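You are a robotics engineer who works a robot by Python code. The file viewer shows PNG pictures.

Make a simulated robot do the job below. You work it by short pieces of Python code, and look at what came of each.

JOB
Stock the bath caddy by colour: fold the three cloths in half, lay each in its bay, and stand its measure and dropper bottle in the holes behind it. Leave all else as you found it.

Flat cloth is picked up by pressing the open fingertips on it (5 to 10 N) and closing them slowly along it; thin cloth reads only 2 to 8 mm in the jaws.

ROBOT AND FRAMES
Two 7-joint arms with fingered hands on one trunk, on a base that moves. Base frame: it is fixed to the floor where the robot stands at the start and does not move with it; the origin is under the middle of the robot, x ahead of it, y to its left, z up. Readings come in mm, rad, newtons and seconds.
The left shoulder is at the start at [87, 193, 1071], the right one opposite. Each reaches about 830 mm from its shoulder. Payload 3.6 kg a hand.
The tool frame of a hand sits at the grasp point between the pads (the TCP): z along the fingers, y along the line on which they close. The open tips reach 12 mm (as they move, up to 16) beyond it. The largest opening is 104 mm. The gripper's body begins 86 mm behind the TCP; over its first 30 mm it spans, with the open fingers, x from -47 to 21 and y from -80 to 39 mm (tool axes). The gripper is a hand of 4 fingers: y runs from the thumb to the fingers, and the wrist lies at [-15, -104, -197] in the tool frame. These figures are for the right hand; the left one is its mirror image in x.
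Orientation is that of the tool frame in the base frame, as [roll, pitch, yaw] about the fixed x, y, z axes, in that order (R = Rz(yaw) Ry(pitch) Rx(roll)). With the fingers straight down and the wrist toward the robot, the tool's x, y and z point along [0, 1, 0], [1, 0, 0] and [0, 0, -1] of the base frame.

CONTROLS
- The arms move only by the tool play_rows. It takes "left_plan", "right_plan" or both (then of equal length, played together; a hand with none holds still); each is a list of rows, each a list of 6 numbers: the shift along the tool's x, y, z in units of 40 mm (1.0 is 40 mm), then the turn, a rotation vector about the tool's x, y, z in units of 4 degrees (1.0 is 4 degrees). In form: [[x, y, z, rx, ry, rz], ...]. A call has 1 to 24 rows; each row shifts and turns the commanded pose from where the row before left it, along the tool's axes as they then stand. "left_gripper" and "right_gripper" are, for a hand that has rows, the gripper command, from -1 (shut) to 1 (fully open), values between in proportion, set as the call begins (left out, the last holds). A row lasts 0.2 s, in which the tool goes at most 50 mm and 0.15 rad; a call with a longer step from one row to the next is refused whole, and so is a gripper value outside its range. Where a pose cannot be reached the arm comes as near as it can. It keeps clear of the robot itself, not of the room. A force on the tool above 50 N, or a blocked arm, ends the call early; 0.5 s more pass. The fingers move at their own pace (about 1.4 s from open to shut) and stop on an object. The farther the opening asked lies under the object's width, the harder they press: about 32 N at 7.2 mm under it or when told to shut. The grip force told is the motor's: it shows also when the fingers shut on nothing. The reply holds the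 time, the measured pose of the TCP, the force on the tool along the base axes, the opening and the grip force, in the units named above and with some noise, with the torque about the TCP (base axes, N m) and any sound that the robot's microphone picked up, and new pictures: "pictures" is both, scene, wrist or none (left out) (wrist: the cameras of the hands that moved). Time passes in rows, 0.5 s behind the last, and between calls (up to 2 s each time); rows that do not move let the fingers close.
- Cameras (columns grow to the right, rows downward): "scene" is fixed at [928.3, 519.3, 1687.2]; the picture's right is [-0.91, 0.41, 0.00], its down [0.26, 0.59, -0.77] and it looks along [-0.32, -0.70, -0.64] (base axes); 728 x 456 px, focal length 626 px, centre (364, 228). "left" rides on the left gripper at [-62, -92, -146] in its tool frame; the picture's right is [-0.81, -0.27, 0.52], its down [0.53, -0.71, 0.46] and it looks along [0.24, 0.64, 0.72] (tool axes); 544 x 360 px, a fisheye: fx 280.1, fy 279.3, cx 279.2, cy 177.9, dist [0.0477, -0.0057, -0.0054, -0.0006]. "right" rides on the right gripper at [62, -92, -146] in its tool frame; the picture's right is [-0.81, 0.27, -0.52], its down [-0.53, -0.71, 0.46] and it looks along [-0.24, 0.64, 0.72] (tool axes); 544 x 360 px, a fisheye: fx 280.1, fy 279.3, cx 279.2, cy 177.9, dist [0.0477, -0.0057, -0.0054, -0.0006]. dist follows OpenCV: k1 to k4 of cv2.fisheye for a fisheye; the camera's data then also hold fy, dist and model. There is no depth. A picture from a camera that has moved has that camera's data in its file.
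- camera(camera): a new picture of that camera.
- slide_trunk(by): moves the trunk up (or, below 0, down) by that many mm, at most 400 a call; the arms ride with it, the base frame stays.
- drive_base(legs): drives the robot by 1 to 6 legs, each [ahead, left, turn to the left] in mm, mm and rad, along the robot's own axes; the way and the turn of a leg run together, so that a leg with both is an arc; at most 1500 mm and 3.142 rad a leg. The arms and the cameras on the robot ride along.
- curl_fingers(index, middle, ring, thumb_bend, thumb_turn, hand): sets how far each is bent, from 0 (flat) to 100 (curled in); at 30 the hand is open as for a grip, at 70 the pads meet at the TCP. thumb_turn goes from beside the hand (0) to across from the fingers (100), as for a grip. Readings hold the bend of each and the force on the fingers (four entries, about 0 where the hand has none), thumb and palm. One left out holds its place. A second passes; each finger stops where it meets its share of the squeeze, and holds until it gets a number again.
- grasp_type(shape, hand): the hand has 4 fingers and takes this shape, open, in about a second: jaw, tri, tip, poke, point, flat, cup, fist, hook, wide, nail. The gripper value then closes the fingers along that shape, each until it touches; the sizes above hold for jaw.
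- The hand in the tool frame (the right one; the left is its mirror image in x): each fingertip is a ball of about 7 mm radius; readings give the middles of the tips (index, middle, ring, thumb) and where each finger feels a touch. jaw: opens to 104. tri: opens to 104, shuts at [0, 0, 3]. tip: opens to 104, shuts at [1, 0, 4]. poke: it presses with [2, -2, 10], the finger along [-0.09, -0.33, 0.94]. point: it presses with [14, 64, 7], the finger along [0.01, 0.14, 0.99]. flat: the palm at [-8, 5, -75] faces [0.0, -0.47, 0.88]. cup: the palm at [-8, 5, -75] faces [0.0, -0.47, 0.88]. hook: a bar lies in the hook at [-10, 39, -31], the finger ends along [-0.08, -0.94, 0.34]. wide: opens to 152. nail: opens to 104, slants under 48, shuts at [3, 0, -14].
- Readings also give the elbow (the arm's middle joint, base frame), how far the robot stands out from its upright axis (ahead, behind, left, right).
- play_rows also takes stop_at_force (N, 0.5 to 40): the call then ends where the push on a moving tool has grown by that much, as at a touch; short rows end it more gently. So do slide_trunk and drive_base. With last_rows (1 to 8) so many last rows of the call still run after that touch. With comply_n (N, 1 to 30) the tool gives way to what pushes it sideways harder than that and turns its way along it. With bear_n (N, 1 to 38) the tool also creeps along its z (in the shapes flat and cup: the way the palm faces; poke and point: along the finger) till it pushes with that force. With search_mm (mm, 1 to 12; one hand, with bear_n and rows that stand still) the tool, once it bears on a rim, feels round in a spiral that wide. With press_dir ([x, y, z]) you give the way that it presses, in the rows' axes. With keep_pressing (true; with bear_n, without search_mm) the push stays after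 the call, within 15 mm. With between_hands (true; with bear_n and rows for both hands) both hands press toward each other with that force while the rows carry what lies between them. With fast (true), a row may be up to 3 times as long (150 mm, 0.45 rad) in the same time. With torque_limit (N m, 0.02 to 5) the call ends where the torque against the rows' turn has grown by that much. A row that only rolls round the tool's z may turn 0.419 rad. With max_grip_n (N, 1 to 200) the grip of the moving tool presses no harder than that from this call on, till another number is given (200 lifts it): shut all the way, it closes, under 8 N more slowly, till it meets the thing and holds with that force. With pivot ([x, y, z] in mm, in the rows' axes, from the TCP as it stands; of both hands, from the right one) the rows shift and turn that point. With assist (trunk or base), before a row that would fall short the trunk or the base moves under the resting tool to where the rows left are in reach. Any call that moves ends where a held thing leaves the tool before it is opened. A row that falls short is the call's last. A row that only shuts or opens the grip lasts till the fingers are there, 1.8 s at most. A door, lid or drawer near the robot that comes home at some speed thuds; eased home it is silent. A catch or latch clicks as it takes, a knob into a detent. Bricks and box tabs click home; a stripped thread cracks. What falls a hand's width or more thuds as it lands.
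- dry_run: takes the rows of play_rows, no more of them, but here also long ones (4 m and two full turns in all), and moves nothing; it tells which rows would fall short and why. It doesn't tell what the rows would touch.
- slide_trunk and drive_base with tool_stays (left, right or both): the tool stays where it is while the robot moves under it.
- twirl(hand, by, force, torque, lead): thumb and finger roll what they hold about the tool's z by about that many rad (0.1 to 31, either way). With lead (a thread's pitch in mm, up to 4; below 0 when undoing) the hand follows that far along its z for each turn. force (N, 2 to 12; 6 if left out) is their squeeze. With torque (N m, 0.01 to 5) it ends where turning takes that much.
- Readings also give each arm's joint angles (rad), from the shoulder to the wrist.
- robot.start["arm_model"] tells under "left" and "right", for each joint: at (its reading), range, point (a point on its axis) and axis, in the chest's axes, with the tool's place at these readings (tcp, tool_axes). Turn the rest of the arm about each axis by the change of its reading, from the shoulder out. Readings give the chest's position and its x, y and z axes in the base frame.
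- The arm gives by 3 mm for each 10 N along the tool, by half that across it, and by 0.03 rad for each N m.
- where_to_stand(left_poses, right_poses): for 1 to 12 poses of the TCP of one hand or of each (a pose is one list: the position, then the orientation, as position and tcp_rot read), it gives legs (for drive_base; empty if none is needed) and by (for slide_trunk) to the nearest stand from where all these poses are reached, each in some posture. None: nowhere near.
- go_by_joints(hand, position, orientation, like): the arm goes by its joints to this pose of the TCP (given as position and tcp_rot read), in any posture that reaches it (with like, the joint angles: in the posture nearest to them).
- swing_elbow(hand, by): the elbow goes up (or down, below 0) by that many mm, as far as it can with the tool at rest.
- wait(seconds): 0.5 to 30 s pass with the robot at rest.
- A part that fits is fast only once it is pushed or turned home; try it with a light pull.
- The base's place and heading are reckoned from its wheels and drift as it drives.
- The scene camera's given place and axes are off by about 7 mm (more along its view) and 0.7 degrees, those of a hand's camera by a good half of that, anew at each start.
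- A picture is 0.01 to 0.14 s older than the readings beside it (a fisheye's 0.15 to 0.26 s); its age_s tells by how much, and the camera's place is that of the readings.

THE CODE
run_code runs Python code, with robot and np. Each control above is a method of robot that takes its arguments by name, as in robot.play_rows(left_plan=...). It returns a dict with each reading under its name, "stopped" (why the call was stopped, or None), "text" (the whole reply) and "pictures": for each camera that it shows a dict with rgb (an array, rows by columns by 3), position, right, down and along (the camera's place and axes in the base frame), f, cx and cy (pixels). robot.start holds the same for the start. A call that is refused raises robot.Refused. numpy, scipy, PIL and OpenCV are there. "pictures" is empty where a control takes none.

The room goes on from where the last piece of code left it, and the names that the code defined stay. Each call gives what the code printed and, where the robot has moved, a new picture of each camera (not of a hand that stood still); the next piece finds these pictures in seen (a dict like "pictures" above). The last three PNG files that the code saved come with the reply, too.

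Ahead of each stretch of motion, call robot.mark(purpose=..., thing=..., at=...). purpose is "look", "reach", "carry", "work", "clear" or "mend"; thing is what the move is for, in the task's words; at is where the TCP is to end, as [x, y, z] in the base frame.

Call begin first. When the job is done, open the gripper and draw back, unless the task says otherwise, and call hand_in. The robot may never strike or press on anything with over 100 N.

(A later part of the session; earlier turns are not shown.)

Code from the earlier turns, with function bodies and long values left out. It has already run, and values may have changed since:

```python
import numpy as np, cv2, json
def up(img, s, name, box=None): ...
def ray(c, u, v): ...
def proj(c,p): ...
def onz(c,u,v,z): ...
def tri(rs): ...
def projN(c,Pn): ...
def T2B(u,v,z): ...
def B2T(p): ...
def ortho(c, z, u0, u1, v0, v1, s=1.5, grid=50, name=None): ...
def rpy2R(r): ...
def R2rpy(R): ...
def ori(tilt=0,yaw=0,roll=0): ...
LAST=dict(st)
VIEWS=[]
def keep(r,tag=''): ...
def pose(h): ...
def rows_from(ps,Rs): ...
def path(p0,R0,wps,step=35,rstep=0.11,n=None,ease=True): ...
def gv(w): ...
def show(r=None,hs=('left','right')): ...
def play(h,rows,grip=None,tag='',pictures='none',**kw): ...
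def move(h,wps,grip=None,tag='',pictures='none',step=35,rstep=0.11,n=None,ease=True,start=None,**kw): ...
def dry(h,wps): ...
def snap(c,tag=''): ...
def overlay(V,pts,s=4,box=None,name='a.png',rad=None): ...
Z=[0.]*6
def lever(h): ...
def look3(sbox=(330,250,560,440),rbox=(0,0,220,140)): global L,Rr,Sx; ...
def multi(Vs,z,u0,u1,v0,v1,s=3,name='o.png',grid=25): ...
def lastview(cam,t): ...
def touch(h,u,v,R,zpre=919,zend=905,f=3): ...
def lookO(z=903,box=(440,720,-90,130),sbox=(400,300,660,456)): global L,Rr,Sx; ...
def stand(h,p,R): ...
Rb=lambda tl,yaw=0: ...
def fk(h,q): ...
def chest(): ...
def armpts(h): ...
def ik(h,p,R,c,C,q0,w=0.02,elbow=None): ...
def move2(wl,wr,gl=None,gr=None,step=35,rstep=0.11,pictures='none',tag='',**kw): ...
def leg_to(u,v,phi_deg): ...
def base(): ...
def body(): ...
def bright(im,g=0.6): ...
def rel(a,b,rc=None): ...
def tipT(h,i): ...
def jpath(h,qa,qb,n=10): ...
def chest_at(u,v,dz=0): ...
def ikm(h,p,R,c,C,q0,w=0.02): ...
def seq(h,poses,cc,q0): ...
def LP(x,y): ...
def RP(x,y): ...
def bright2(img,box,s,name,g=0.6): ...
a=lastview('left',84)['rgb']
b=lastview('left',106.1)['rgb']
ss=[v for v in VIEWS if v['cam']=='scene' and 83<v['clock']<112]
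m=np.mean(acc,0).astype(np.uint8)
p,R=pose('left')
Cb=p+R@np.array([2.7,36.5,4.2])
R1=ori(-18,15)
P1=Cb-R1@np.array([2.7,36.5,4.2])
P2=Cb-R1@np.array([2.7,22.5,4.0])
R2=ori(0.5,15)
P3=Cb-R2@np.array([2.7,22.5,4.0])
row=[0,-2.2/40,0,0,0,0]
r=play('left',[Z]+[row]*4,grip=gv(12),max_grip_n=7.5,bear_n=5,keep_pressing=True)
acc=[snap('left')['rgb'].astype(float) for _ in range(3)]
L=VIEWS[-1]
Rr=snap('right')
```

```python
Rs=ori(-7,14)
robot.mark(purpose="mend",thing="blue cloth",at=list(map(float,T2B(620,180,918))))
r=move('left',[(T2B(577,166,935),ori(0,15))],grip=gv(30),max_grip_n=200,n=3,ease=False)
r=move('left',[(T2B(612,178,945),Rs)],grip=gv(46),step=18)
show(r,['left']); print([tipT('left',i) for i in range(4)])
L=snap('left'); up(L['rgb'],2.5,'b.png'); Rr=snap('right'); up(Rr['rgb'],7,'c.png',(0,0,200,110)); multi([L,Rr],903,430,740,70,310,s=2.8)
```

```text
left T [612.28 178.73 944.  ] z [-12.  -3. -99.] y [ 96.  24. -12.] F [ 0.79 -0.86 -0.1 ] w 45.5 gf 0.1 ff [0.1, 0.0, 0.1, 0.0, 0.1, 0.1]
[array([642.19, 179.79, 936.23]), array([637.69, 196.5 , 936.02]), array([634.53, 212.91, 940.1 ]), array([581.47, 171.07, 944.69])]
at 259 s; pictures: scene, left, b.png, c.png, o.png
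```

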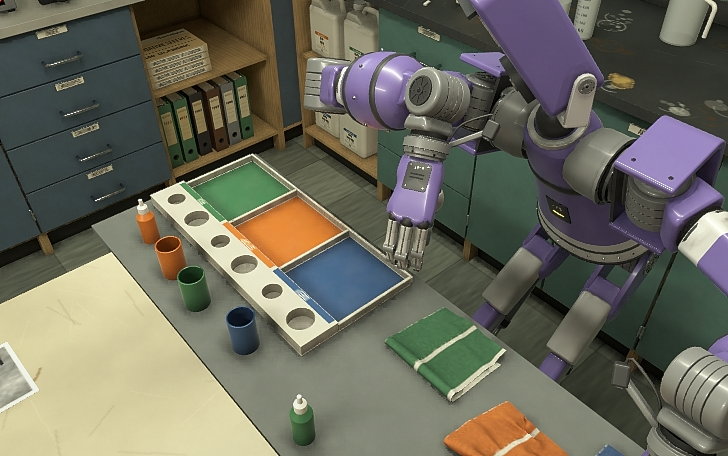

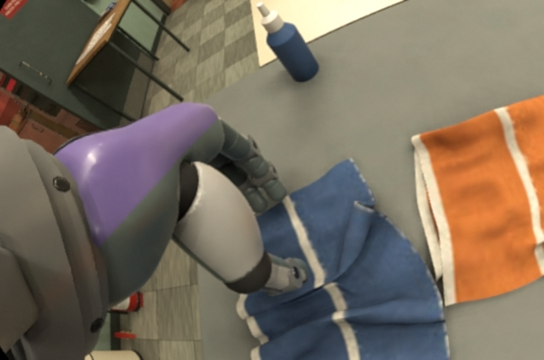

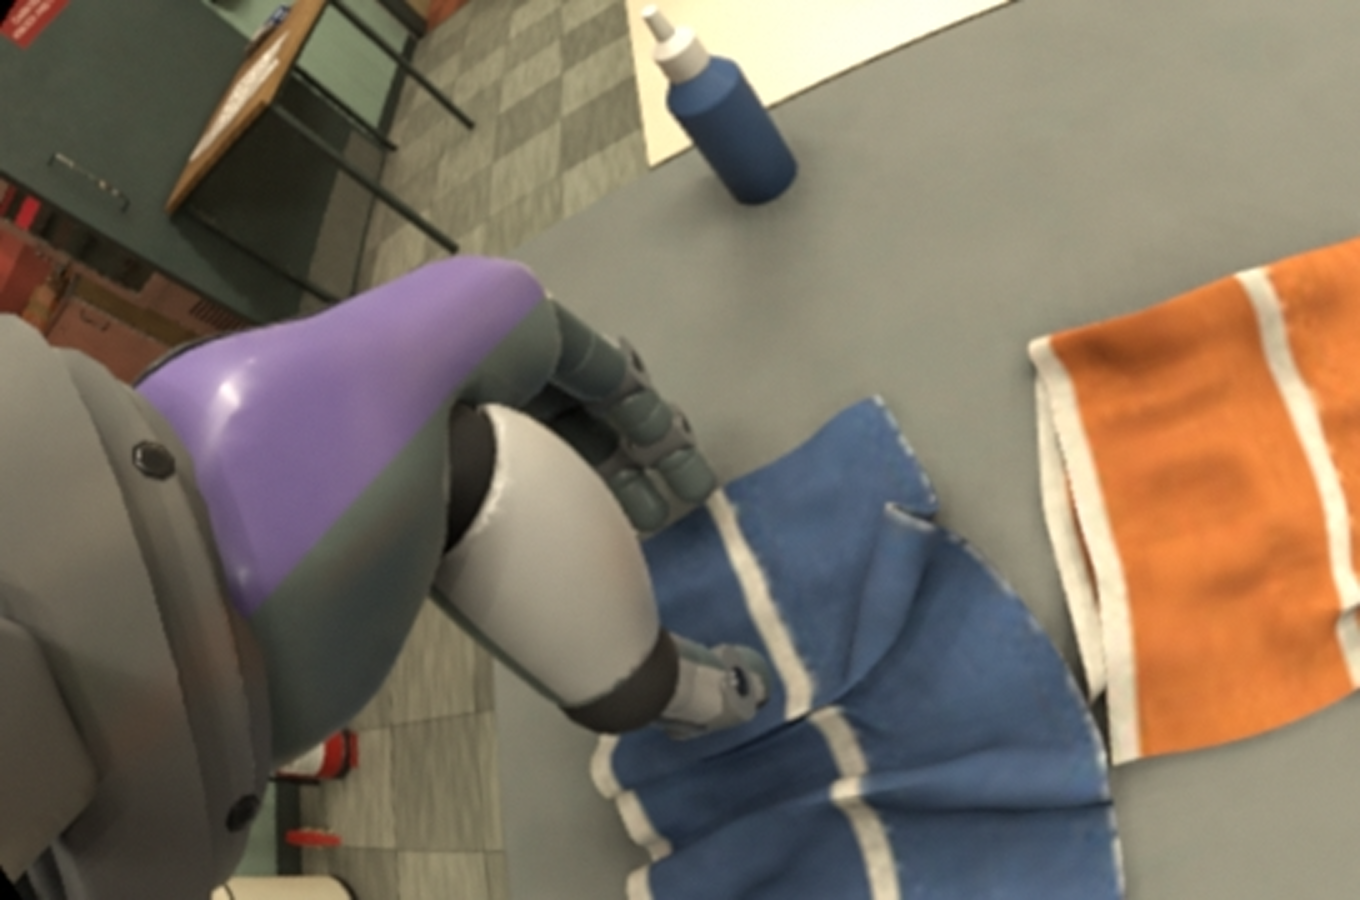

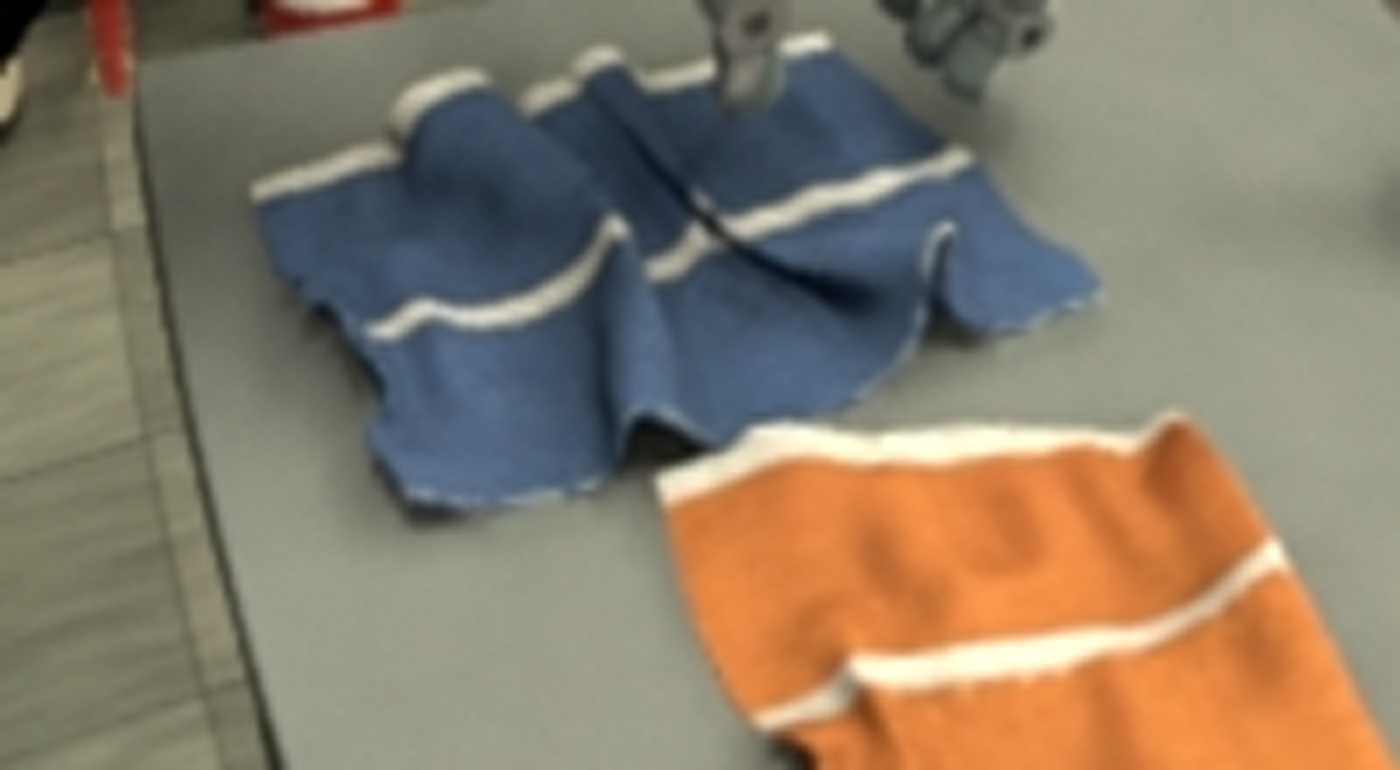

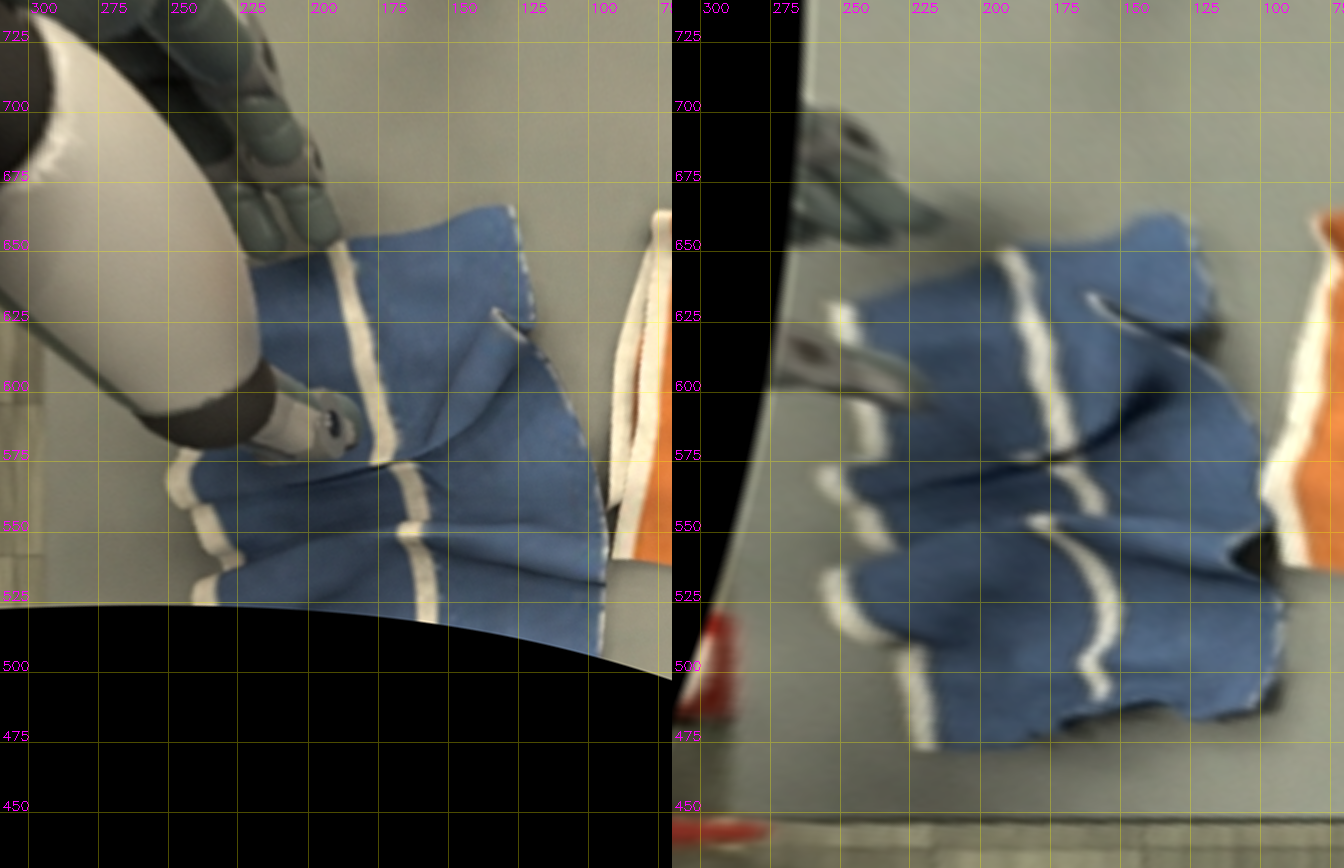

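```python
r=touch('left',615,179,Rs,zpre=923,zend=910,f=3); show(r,['left']); print([tipT('left',i) for i in range(4)])
p,R=pose('left'); p[2]-=0.5
d=T2B(np.cos(np.radians(17)),np.sin(np.radians(17)),0)
robot.mark(purpose="mend",thing="blue cloth",at=list(map(float,p+d*80)))
print(dry('left',[(p+d*85,Rs),(p+d*105,ori(0,14))]).split('\n')[0])
r=move('left',[(p+d*78,Rs)],step=7,ease=False,bear_n=4,keep_pressing=True); show(r,['left']); print(lever('left'),[tipT('left',i) for i in range(4)])
L=snap('left'); up(L['rgb'],2.5,'b.png'); Rr=snap('right'); up(Rr['rgb'],7,'c.png',(0,0,200,110)); multi([L,Rr],903,430,790,70,310,s=2.6)
```

```text
STOPPED: stopped in row 4 (left hand): the force on the tool changed by as much as was asked; the commanded pose now lies on the row's line, as far along as the tool got
left T [614.23 178.98 916.4 ] z [-12.  -3. -99.] y [ 96.  24. -12.] F [-0.55  0.27  0.7 ] w 45.2 gf 0.0 ff [0.0, 0.0, 0.1, 0.0, 0.1, 0.0]
[array([644.12, 180.03, 908.56]), array([639.63, 196.73, 908.31]), array([636.47, 213.15, 912.35]), array([583.43, 171.33, 917.19])]
every row is in reach
left T [689.1  200.49 916.  ] z [-11.  -3. -99.] y [ 96.  24. -12.] F [-4.35 -0.58  5.9 ] w 45.0 gf 0.0 ff [0.1, 0.0, 0.0, 0.0, 0.1, 0.0]
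Fz 5.9  ru 18.5 rv 8.6 [array([719.03, 201.51, 908.3 ]), array([713.73, 218.02, 908.69]), array([711.36, 234.65, 911.96]), array([658.29, 192.84, 916.66])]
at 264 s; pictures: scene, left, b.png, c.png, o.png
```

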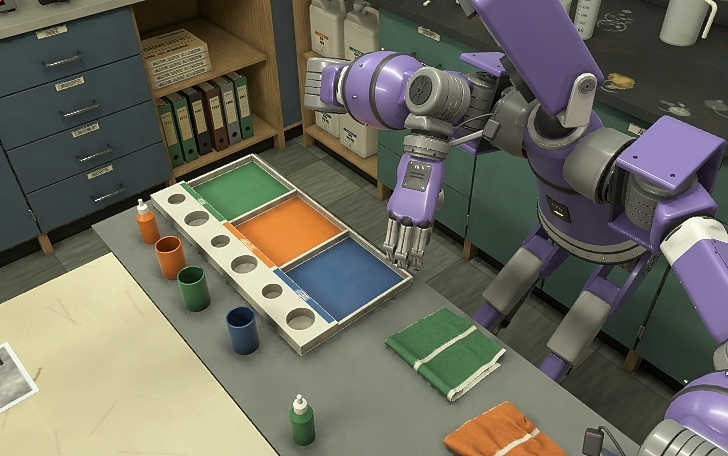

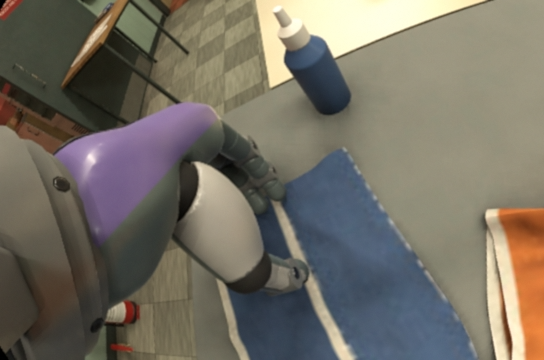

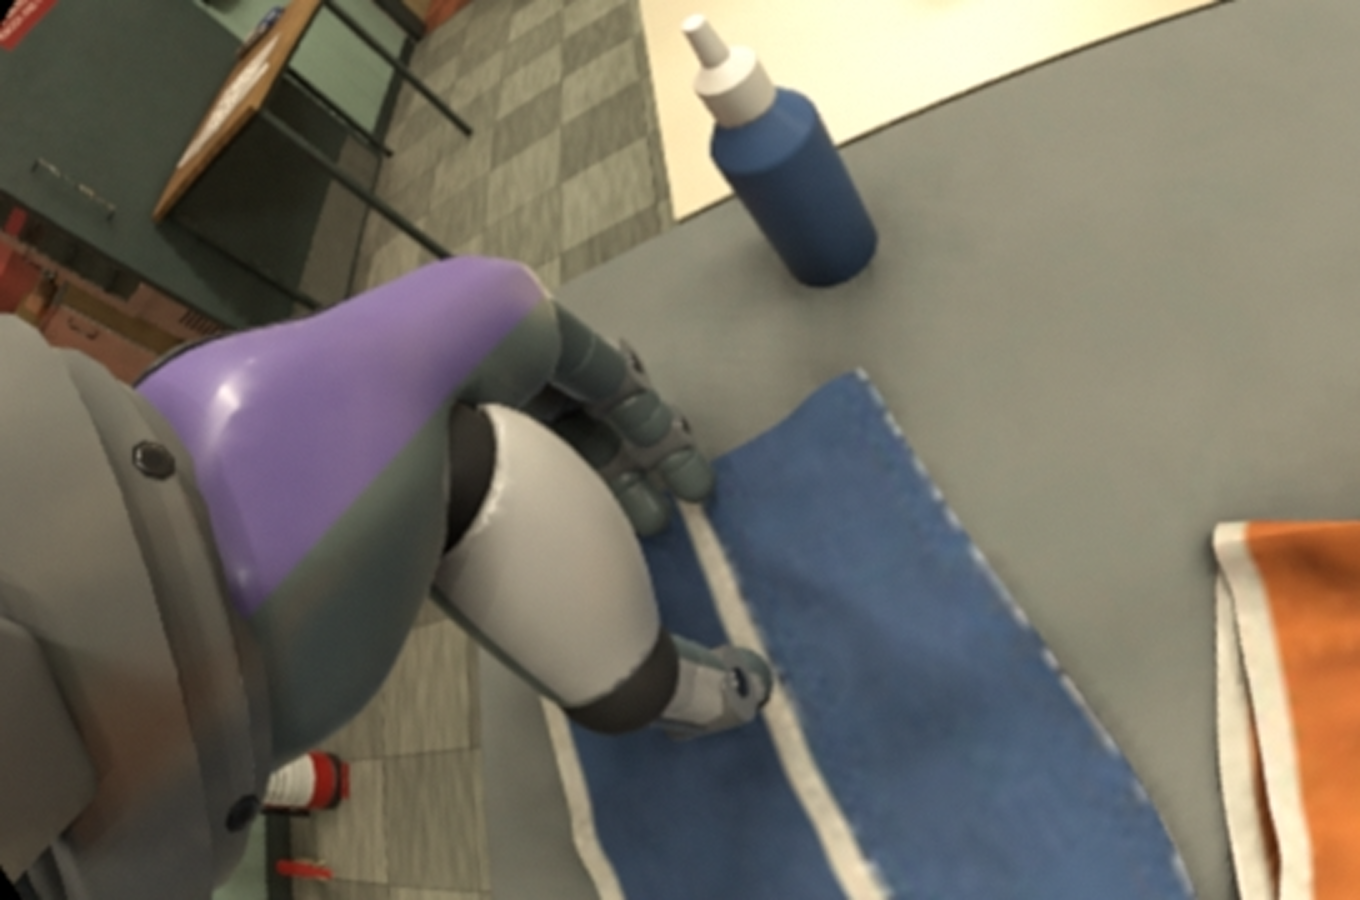

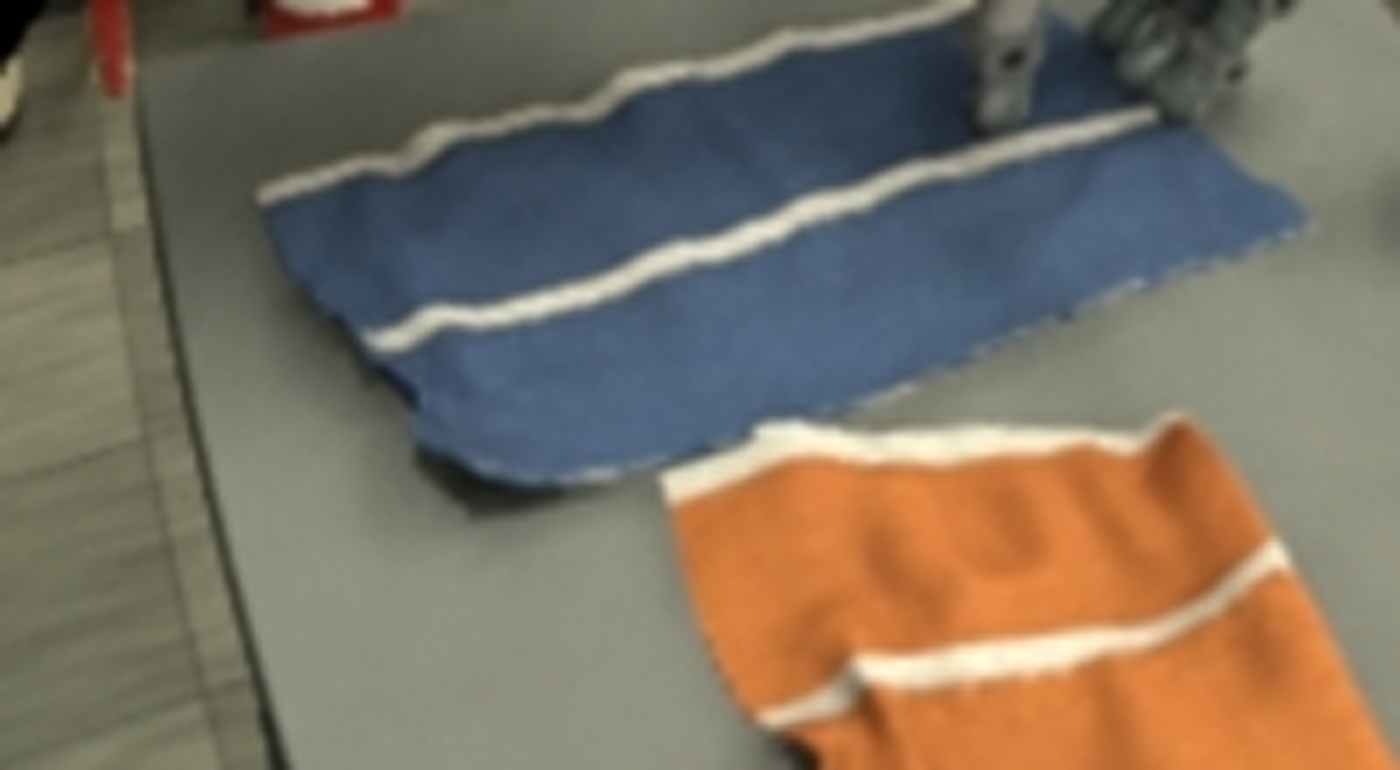

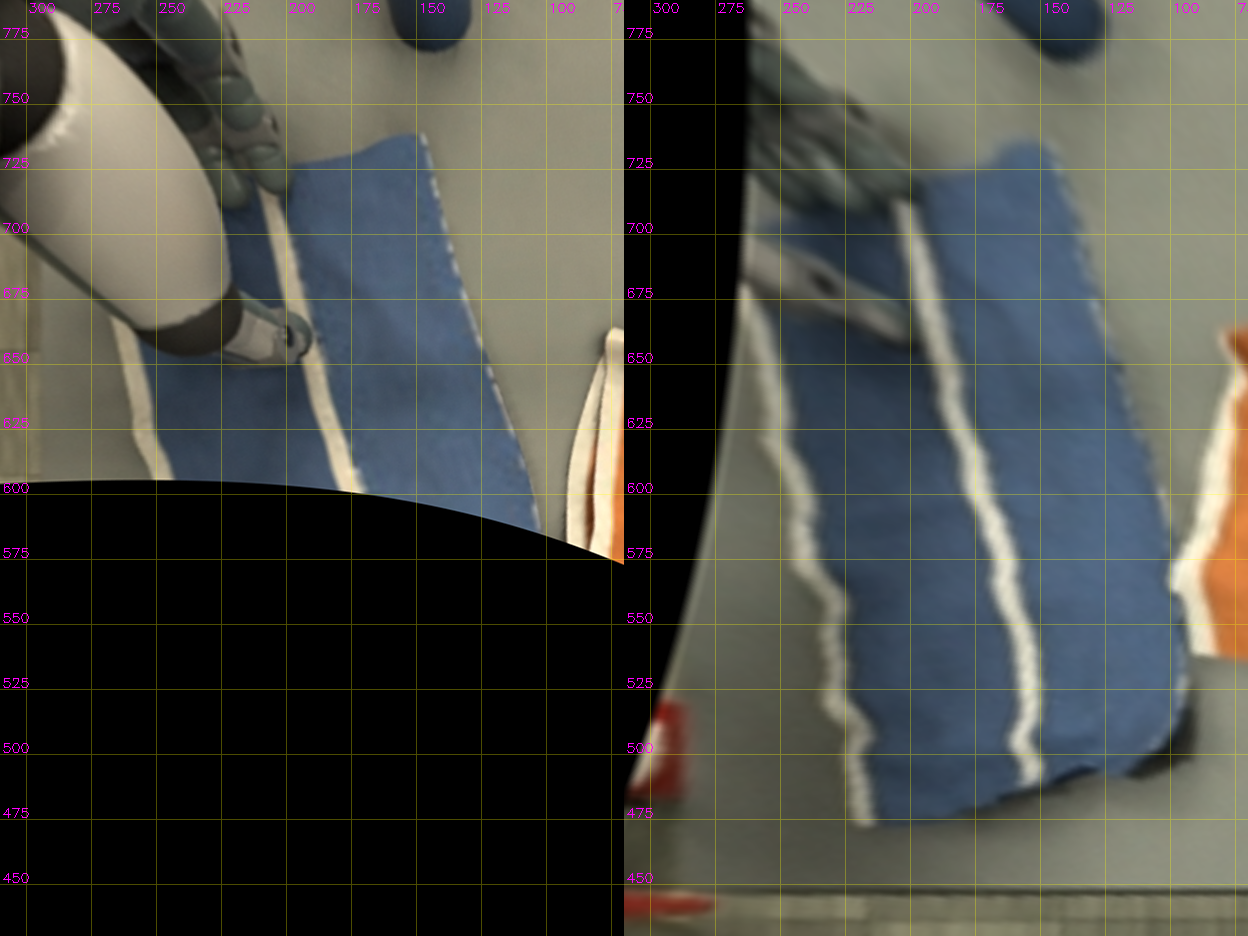

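```python
p,R=pose('left'); bl=np.array([2.7,29.8,4.0]); Cb=p+R@bl
R2=ori(0.8,14); P3=Cb-R2@bl+np.array([0,0,0.3])
robot.mark(purpose="work",thing="blue cloth",at=list(map(float,P3+T2B(20,5,0))))
r=move('left',[(P3,R2)],n=4,ease=False)
r=play('left',[Z]*2,bear_n=6,keep_pressing=True); show(r,['left']); print(lever('left'),LAST['left_fingertips'])
```

```text
left T [689.39 200.09 911.8 ] z [   2.    0. -100.] y [97. 24.  2.] F [2.24 0.17 7.3 ] w 33.7 gf 1.0 ff [0.1, 0.0, 0.1, 0.1, 0.0, 0.0]
Fz 7.3  ru 21.9 rv 6.3 [[-6.0, 23.5, 4.6], [10.3, 23.4, 3.8], [28.3, 19.8, -0.3], [-0.7, -20.1, 2.3]]
at 266 s; pictures: scene, left
```

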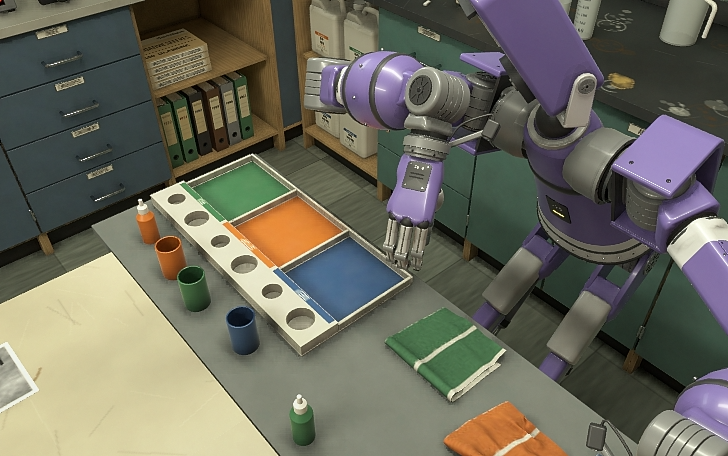

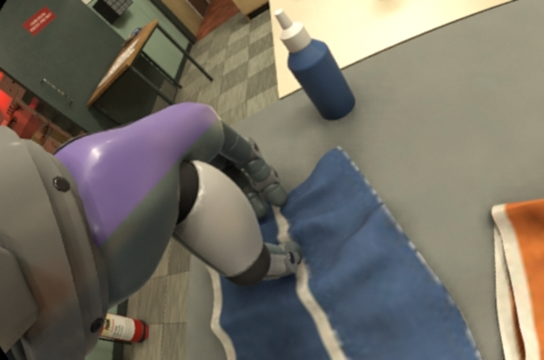

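```python
print(r['text'][:1500])
acc=[snap('left')['rgb'].astype(float) for _ in range(3)]; L=VIEWS[-1]; bright2(np.mean(acc,0).astype(np.uint8),(190,120,440,360),5,'b.png',0.7)
Rr=snap('right'); up(Rr['rgb'],10,'c.png',(80,0,210,70)); show(None,['left']); print(lever('left'),LAST['left_fingertips'],[tipT('left',i) for i in range(4)])
```

```text
clock: 266.1
left_position: [603.5, 388.7, 911.8]
left_tcp_rot: [3.121, 0.003, 2.107]
left_force: [2.1, 0.8, 7.3]
left_mean force: [1.74, 0.36, 5.86]
left_still pressing with: 6
left_torque: [0.09, -0.14, 0.01]
left_grip_width: 33.7
left_grip_force: 1.0
left_shape: jaw
left_bend: [57.0, 57.0, 60.0, 58.0, 100.0]
left_finger forces: [0.1, 0.0, 0.1, 0.1, 0.0, 0.0]
left_fingertips: [[-6.0, 23.5, 4.6], [10.3, 23.4, 3.8], [28.3, 19.8, -0.3], [-0.7, -20.1, 2.3]]
left_joint angles: [1.782, 1.164, -0.892, 1.384, 1.1, -1.236, 0.41]
left_elbow: [229.5, 282.9, 1032.9]
right_position: [577.1, -72.8, 1061.0]
right_tcp_rot: [-3.14, -0.003, 2.361]
right_force: [-0.7, -0.8, -0.4]
right_mean force: [-0.11, 0.27, 0.11]
right_torque: [0.01, 0.02, -0.03]
right_grip_width: 40.7
right_grip_force: 0.0
right_shape: jaw
right_bend: [55.0, 55.0, 55.0, 55.0, 100.0]
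right_finger forces: [0.1, 0.0, 0.1, 0.1, 0.0, 0.0]
right_fingertips: [[5.2, 27.1, 3.2], [-10.8, 27.4, 3.4], [-28.3, 26.7, -0.3], [0.0, -27.8, 3.8]]
right_joint angles: [2.44, 0.435, -1.239, 1.934, 1.419, -1.55, 1.005]
right_elbow: [571.8, -420.9, 1160.7]
left joints allow a turn about the tool's z of: [1.047, -1.745]
trunk travel left (down, up): [-299.0, 237.0]
robot x, y, heading: [140.5, -232.6, 0.271]
stands out: [674.0, 285.0, 553.0, 365.0]
chest position: [203.8, -213.6, 1081.9]
chest axes: [[0.7962, 0.2214, -0.5631], [-0.2676, 0.9635, 0.0004], [0.5426, 0.1503, 0.8264]]
left T [689.39 200.09 911.8 ] z [   2.    0. -100.] y [97. 24.  2.] F [2.24 0.17 7.3 ] w 33.7 gf 1.0 ff [0.1, 0.0, 0.1, 0.1, 0.0, 0.0]
Fz 7.3  ru 21.9 rv 6.3 [[-6.0, 23.5, 4.6], [10.3, 23.4, 3.8], [28.3, 19.8, -0.3], [-0.7, -20.1, 2.3]] [array([713.74, 200.01, 907.7 ]), array([709.65, 215.79, 908.45]), array([701.68, 232.36, 912.42]), array([670.13, 194.51, 909.09])]
at 266 s; pictures: b.png, c.png
```

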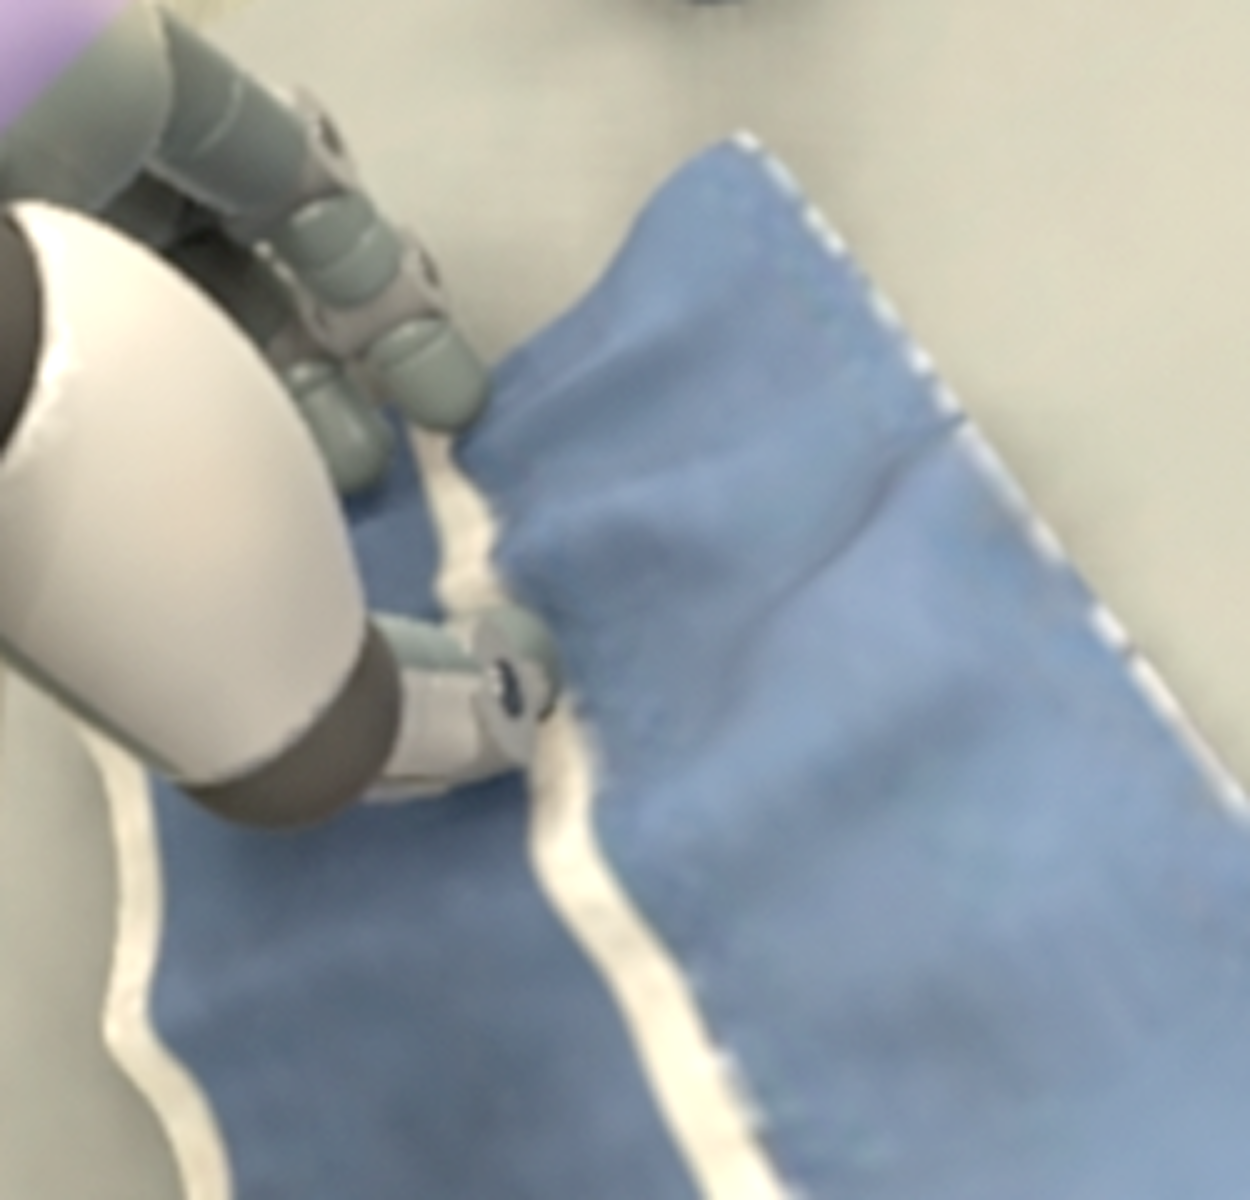

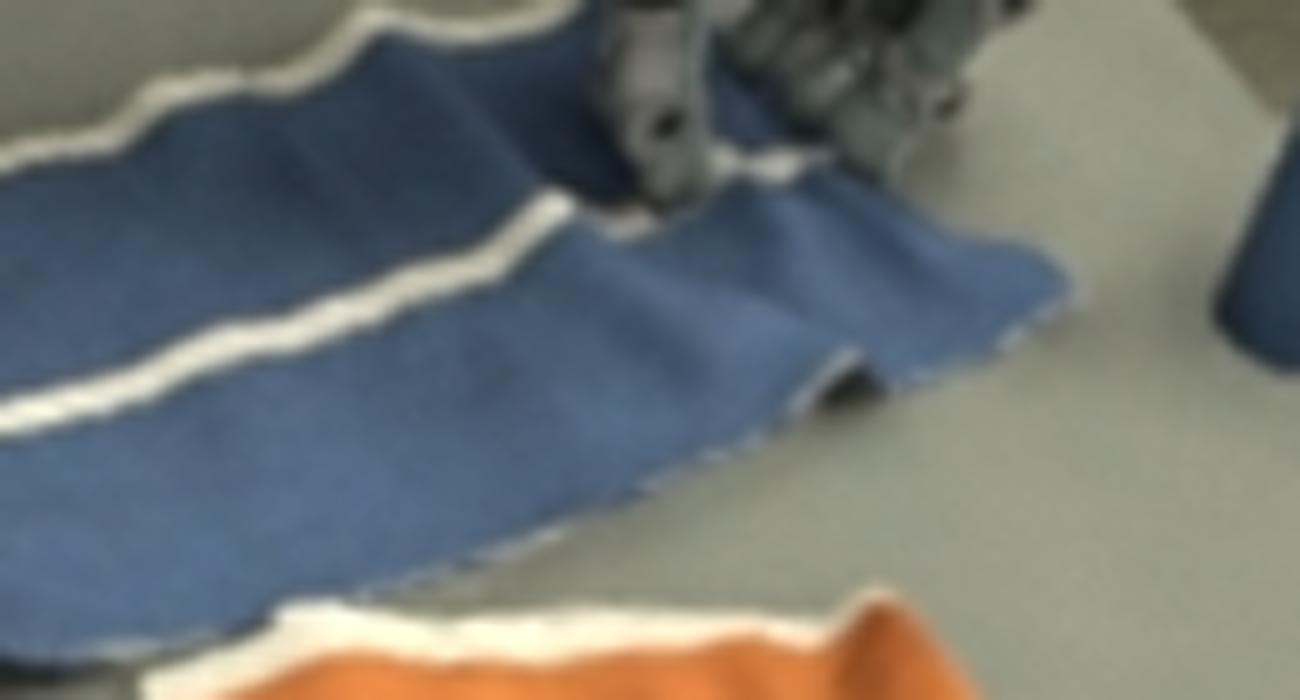

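```python
r=play('left',[[0,0,0,-0.3,0,0],Z],grip=gv(34),max_grip_n=7.5,bear_n=6,keep_pressing=True,pivot=[0,23,11]); show(r,['left']); print(lever('left'),LAST['left_fingertips'])
row=[0,3.5/40,0,0,0,0]
r=play('left',[row]*4,grip=gv(17),max_grip_n=7.5,bear_n=5,keep_pressing=True); show(r,['left']); print(lever('left'),LAST['left_fingertips'],[tipT('left',i) for i in range(4)])
acc=[snap('left')['rgb'].astype(float) for _ in range(3)]; L=VIEWS[-1]; bright2(np.mean(acc,0).astype(np.uint8),(190,120,440,360),5,'b.png',0.7)
Rr=snap('right'); up(Rr['rgb'],10,'c.png',(80,0,210,70))
```

```text
left T [688.83 198.9  913.1 ] z [   4.    1. -100.] y [97. 24.  4.] F [3.07 0.86 7.8 ] w 31.2 gf 0.1 ff [0.0, 0.0, 0.0, 0.1, 2.4, 0.0]
Fz 7.8  ru -18.9 rv -5.1 [[-6.0, 23.5, 4.6], [10.3, 23.4, 3.8], [26.8, 23.7, -0.7], [-0.1, -19.9, 2.1]]
left T [700.85 203.14 910.6 ] z [   3.    1. -100.] y [97. 24.  4.] F [-1.43  0.11  0.9 ] w 15.9 gf 2.9 ff [0.0, 0.0, 0.1, 0.1, 0.0, 0.0]
Fz 0.9  ru 14.9 rv -27.6 [[-6.5, 9.9, 1.9], [11.4, 14.3, 2.5], [27.2, 10.2, -0.1], [-1.0, -7.2, 1.5]] [array([712.09, 199.28, 909.05]), array([711.99, 217.72, 908.62]), array([704.06, 232.01, 911.09]), array([694.17, 200.43, 908.84])]
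at 269 s; pictures: scene, left, b.png, c.png
```

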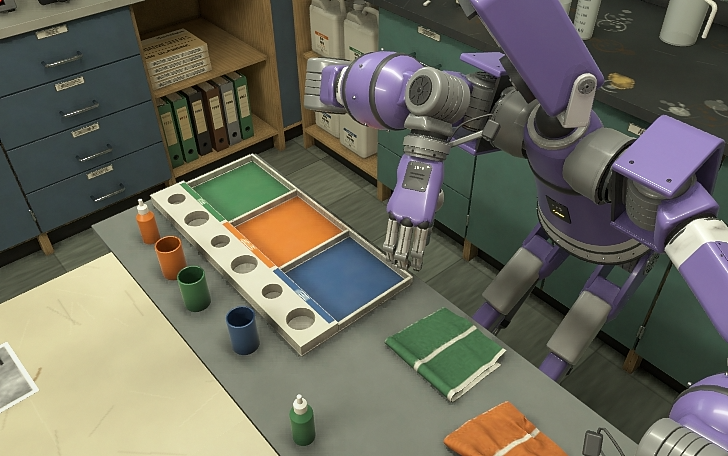

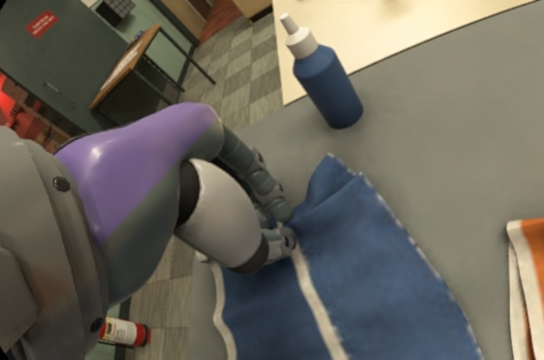

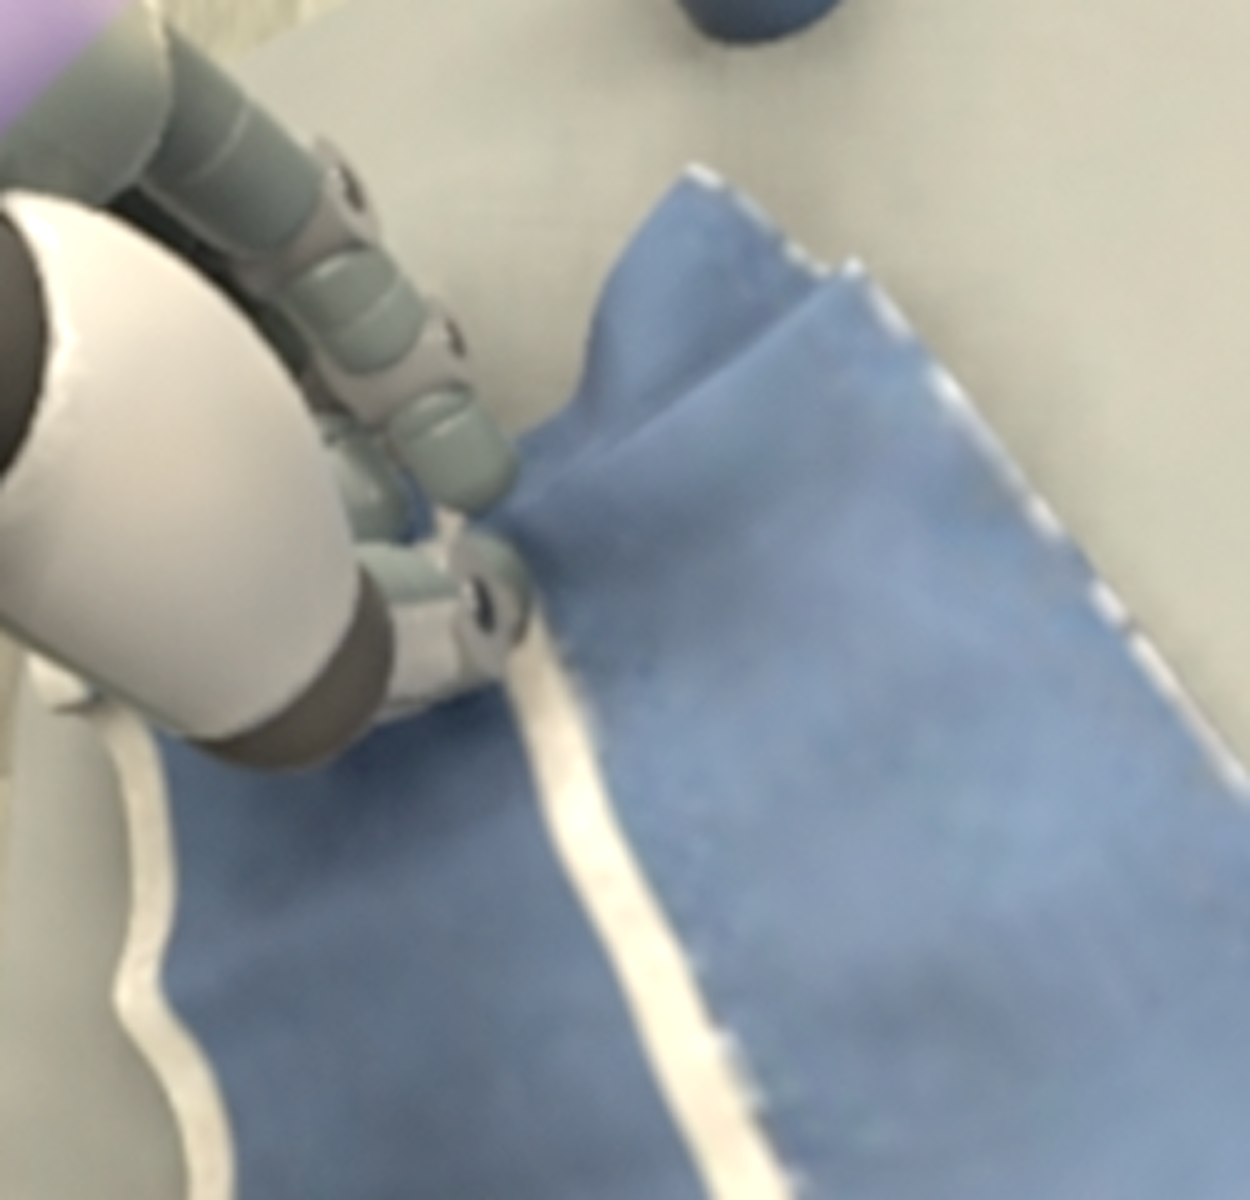

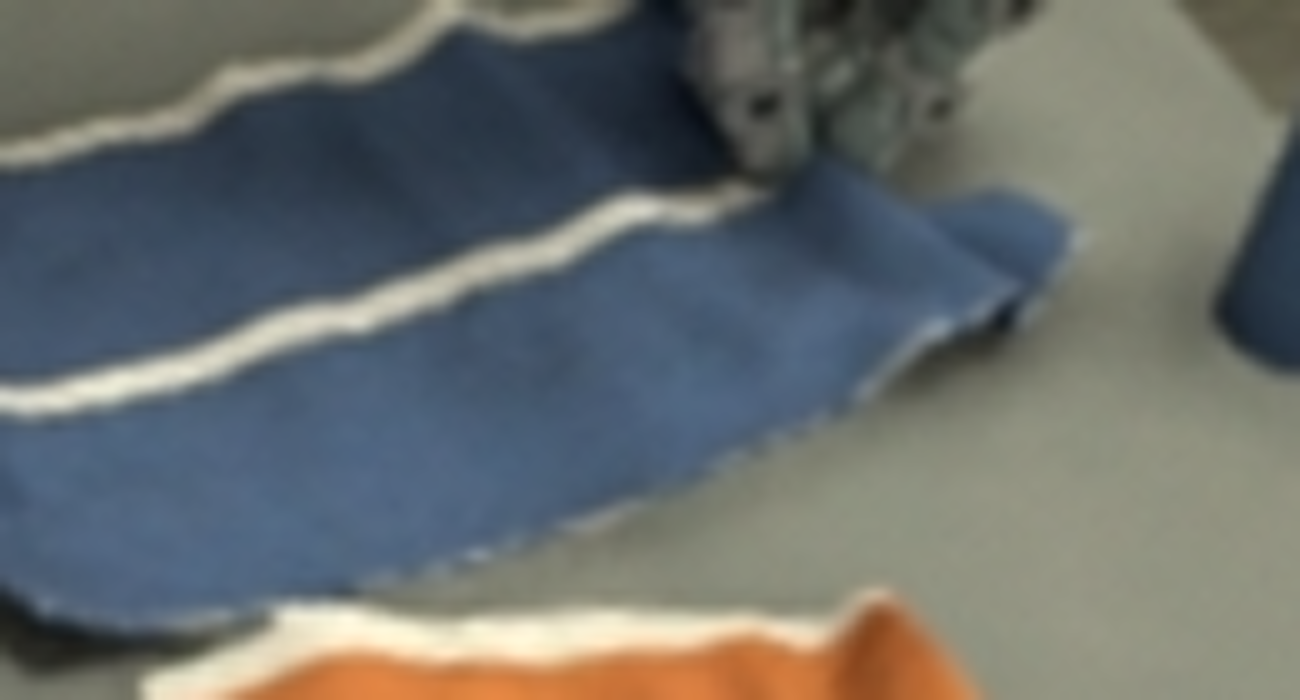

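```python
r=play('left',[Z]*2,bear_n=9,keep_pressing=True); show(r,['left']); print(lever('left'),LAST['left_fingertips'])
r=play('left',[Z]*4,grip=-1,max_grip_n=30,bear_n=8); show(r,['left']); print(lever('left'),LAST['left_fingertips'])
acc=[snap('left')['rgb'].astype(float) for _ in range(3)]; L=VIEWS[-1]; bright2(np.mean(acc,0).astype(np.uint8),(190,120,440,360),5,'a.png',0.7)
p,R=pose('left')
r=move('left',[(p+T2B(-6,-1.5,20),ori(2,14))],step=6,ease=False); show(r,['left']); print(LAST['left_fingertips'])
acc=[snap('left')['rgb'].astype(float) for _ in range(3)]; L=VIEWS[-1]; bright2(np.mean(acc,0).astype(np.uint8),(190,120,440,360),5,'b.png',0.7)
Rr=snap('right'); up(Rr['rgb'],7,'c.png',(0,0,210,110))
```

```text
left T [700.82 203.05 911.  ] z [   4.    1. -100.] y [97. 24.  4.] F [-1.08  1.26  8.2 ] w 14.5 gf 0.7 ff [0.0, 0.1, 0.1, 0.0, 3.1, 0.0]
Fz 8.2  ru -1.0 rv -3.5 [[-5.8, 11.2, 3.0], [11.4, 14.3, 2.5], [27.4, 8.4, -0.3], [0.7, -9.9, 1.4]]
left T [701.15 203.47 911.5 ] z [   4.    1. -100.] y [97. 24.  4.] F [-0.55 -0.46  9.  ] w 2.7 gf 30.0 ff [0.0, 0.1, 0.1, 0.1, 0.0, 0.0]
Fz 9.0  ru 8.1 rv -0.1 [[-6.6, 5.8, 3.0], [11.8, 6.3, 2.0], [27.8, 4.1, 0.4], [2.4, 6.0, -3.2]]
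left T [695.09 203.09 926.2 ] z [   2.    1. -100.] y [97. 24.  2.] F [ 0.56  0.14 -0.3 ] w 1.2 gf 30.0 ff [0.0, 0.1, 0.0, 0.0, 0.0, 0.0]
[[-5.9, 6.1, 3.3], [10.9, 7.2, 3.0], [26.8, 3.5, -0.2], [2.4, 6.0, -3.2]]
at 272 s; pictures: scene, left, a.png, b.png, c.png
```

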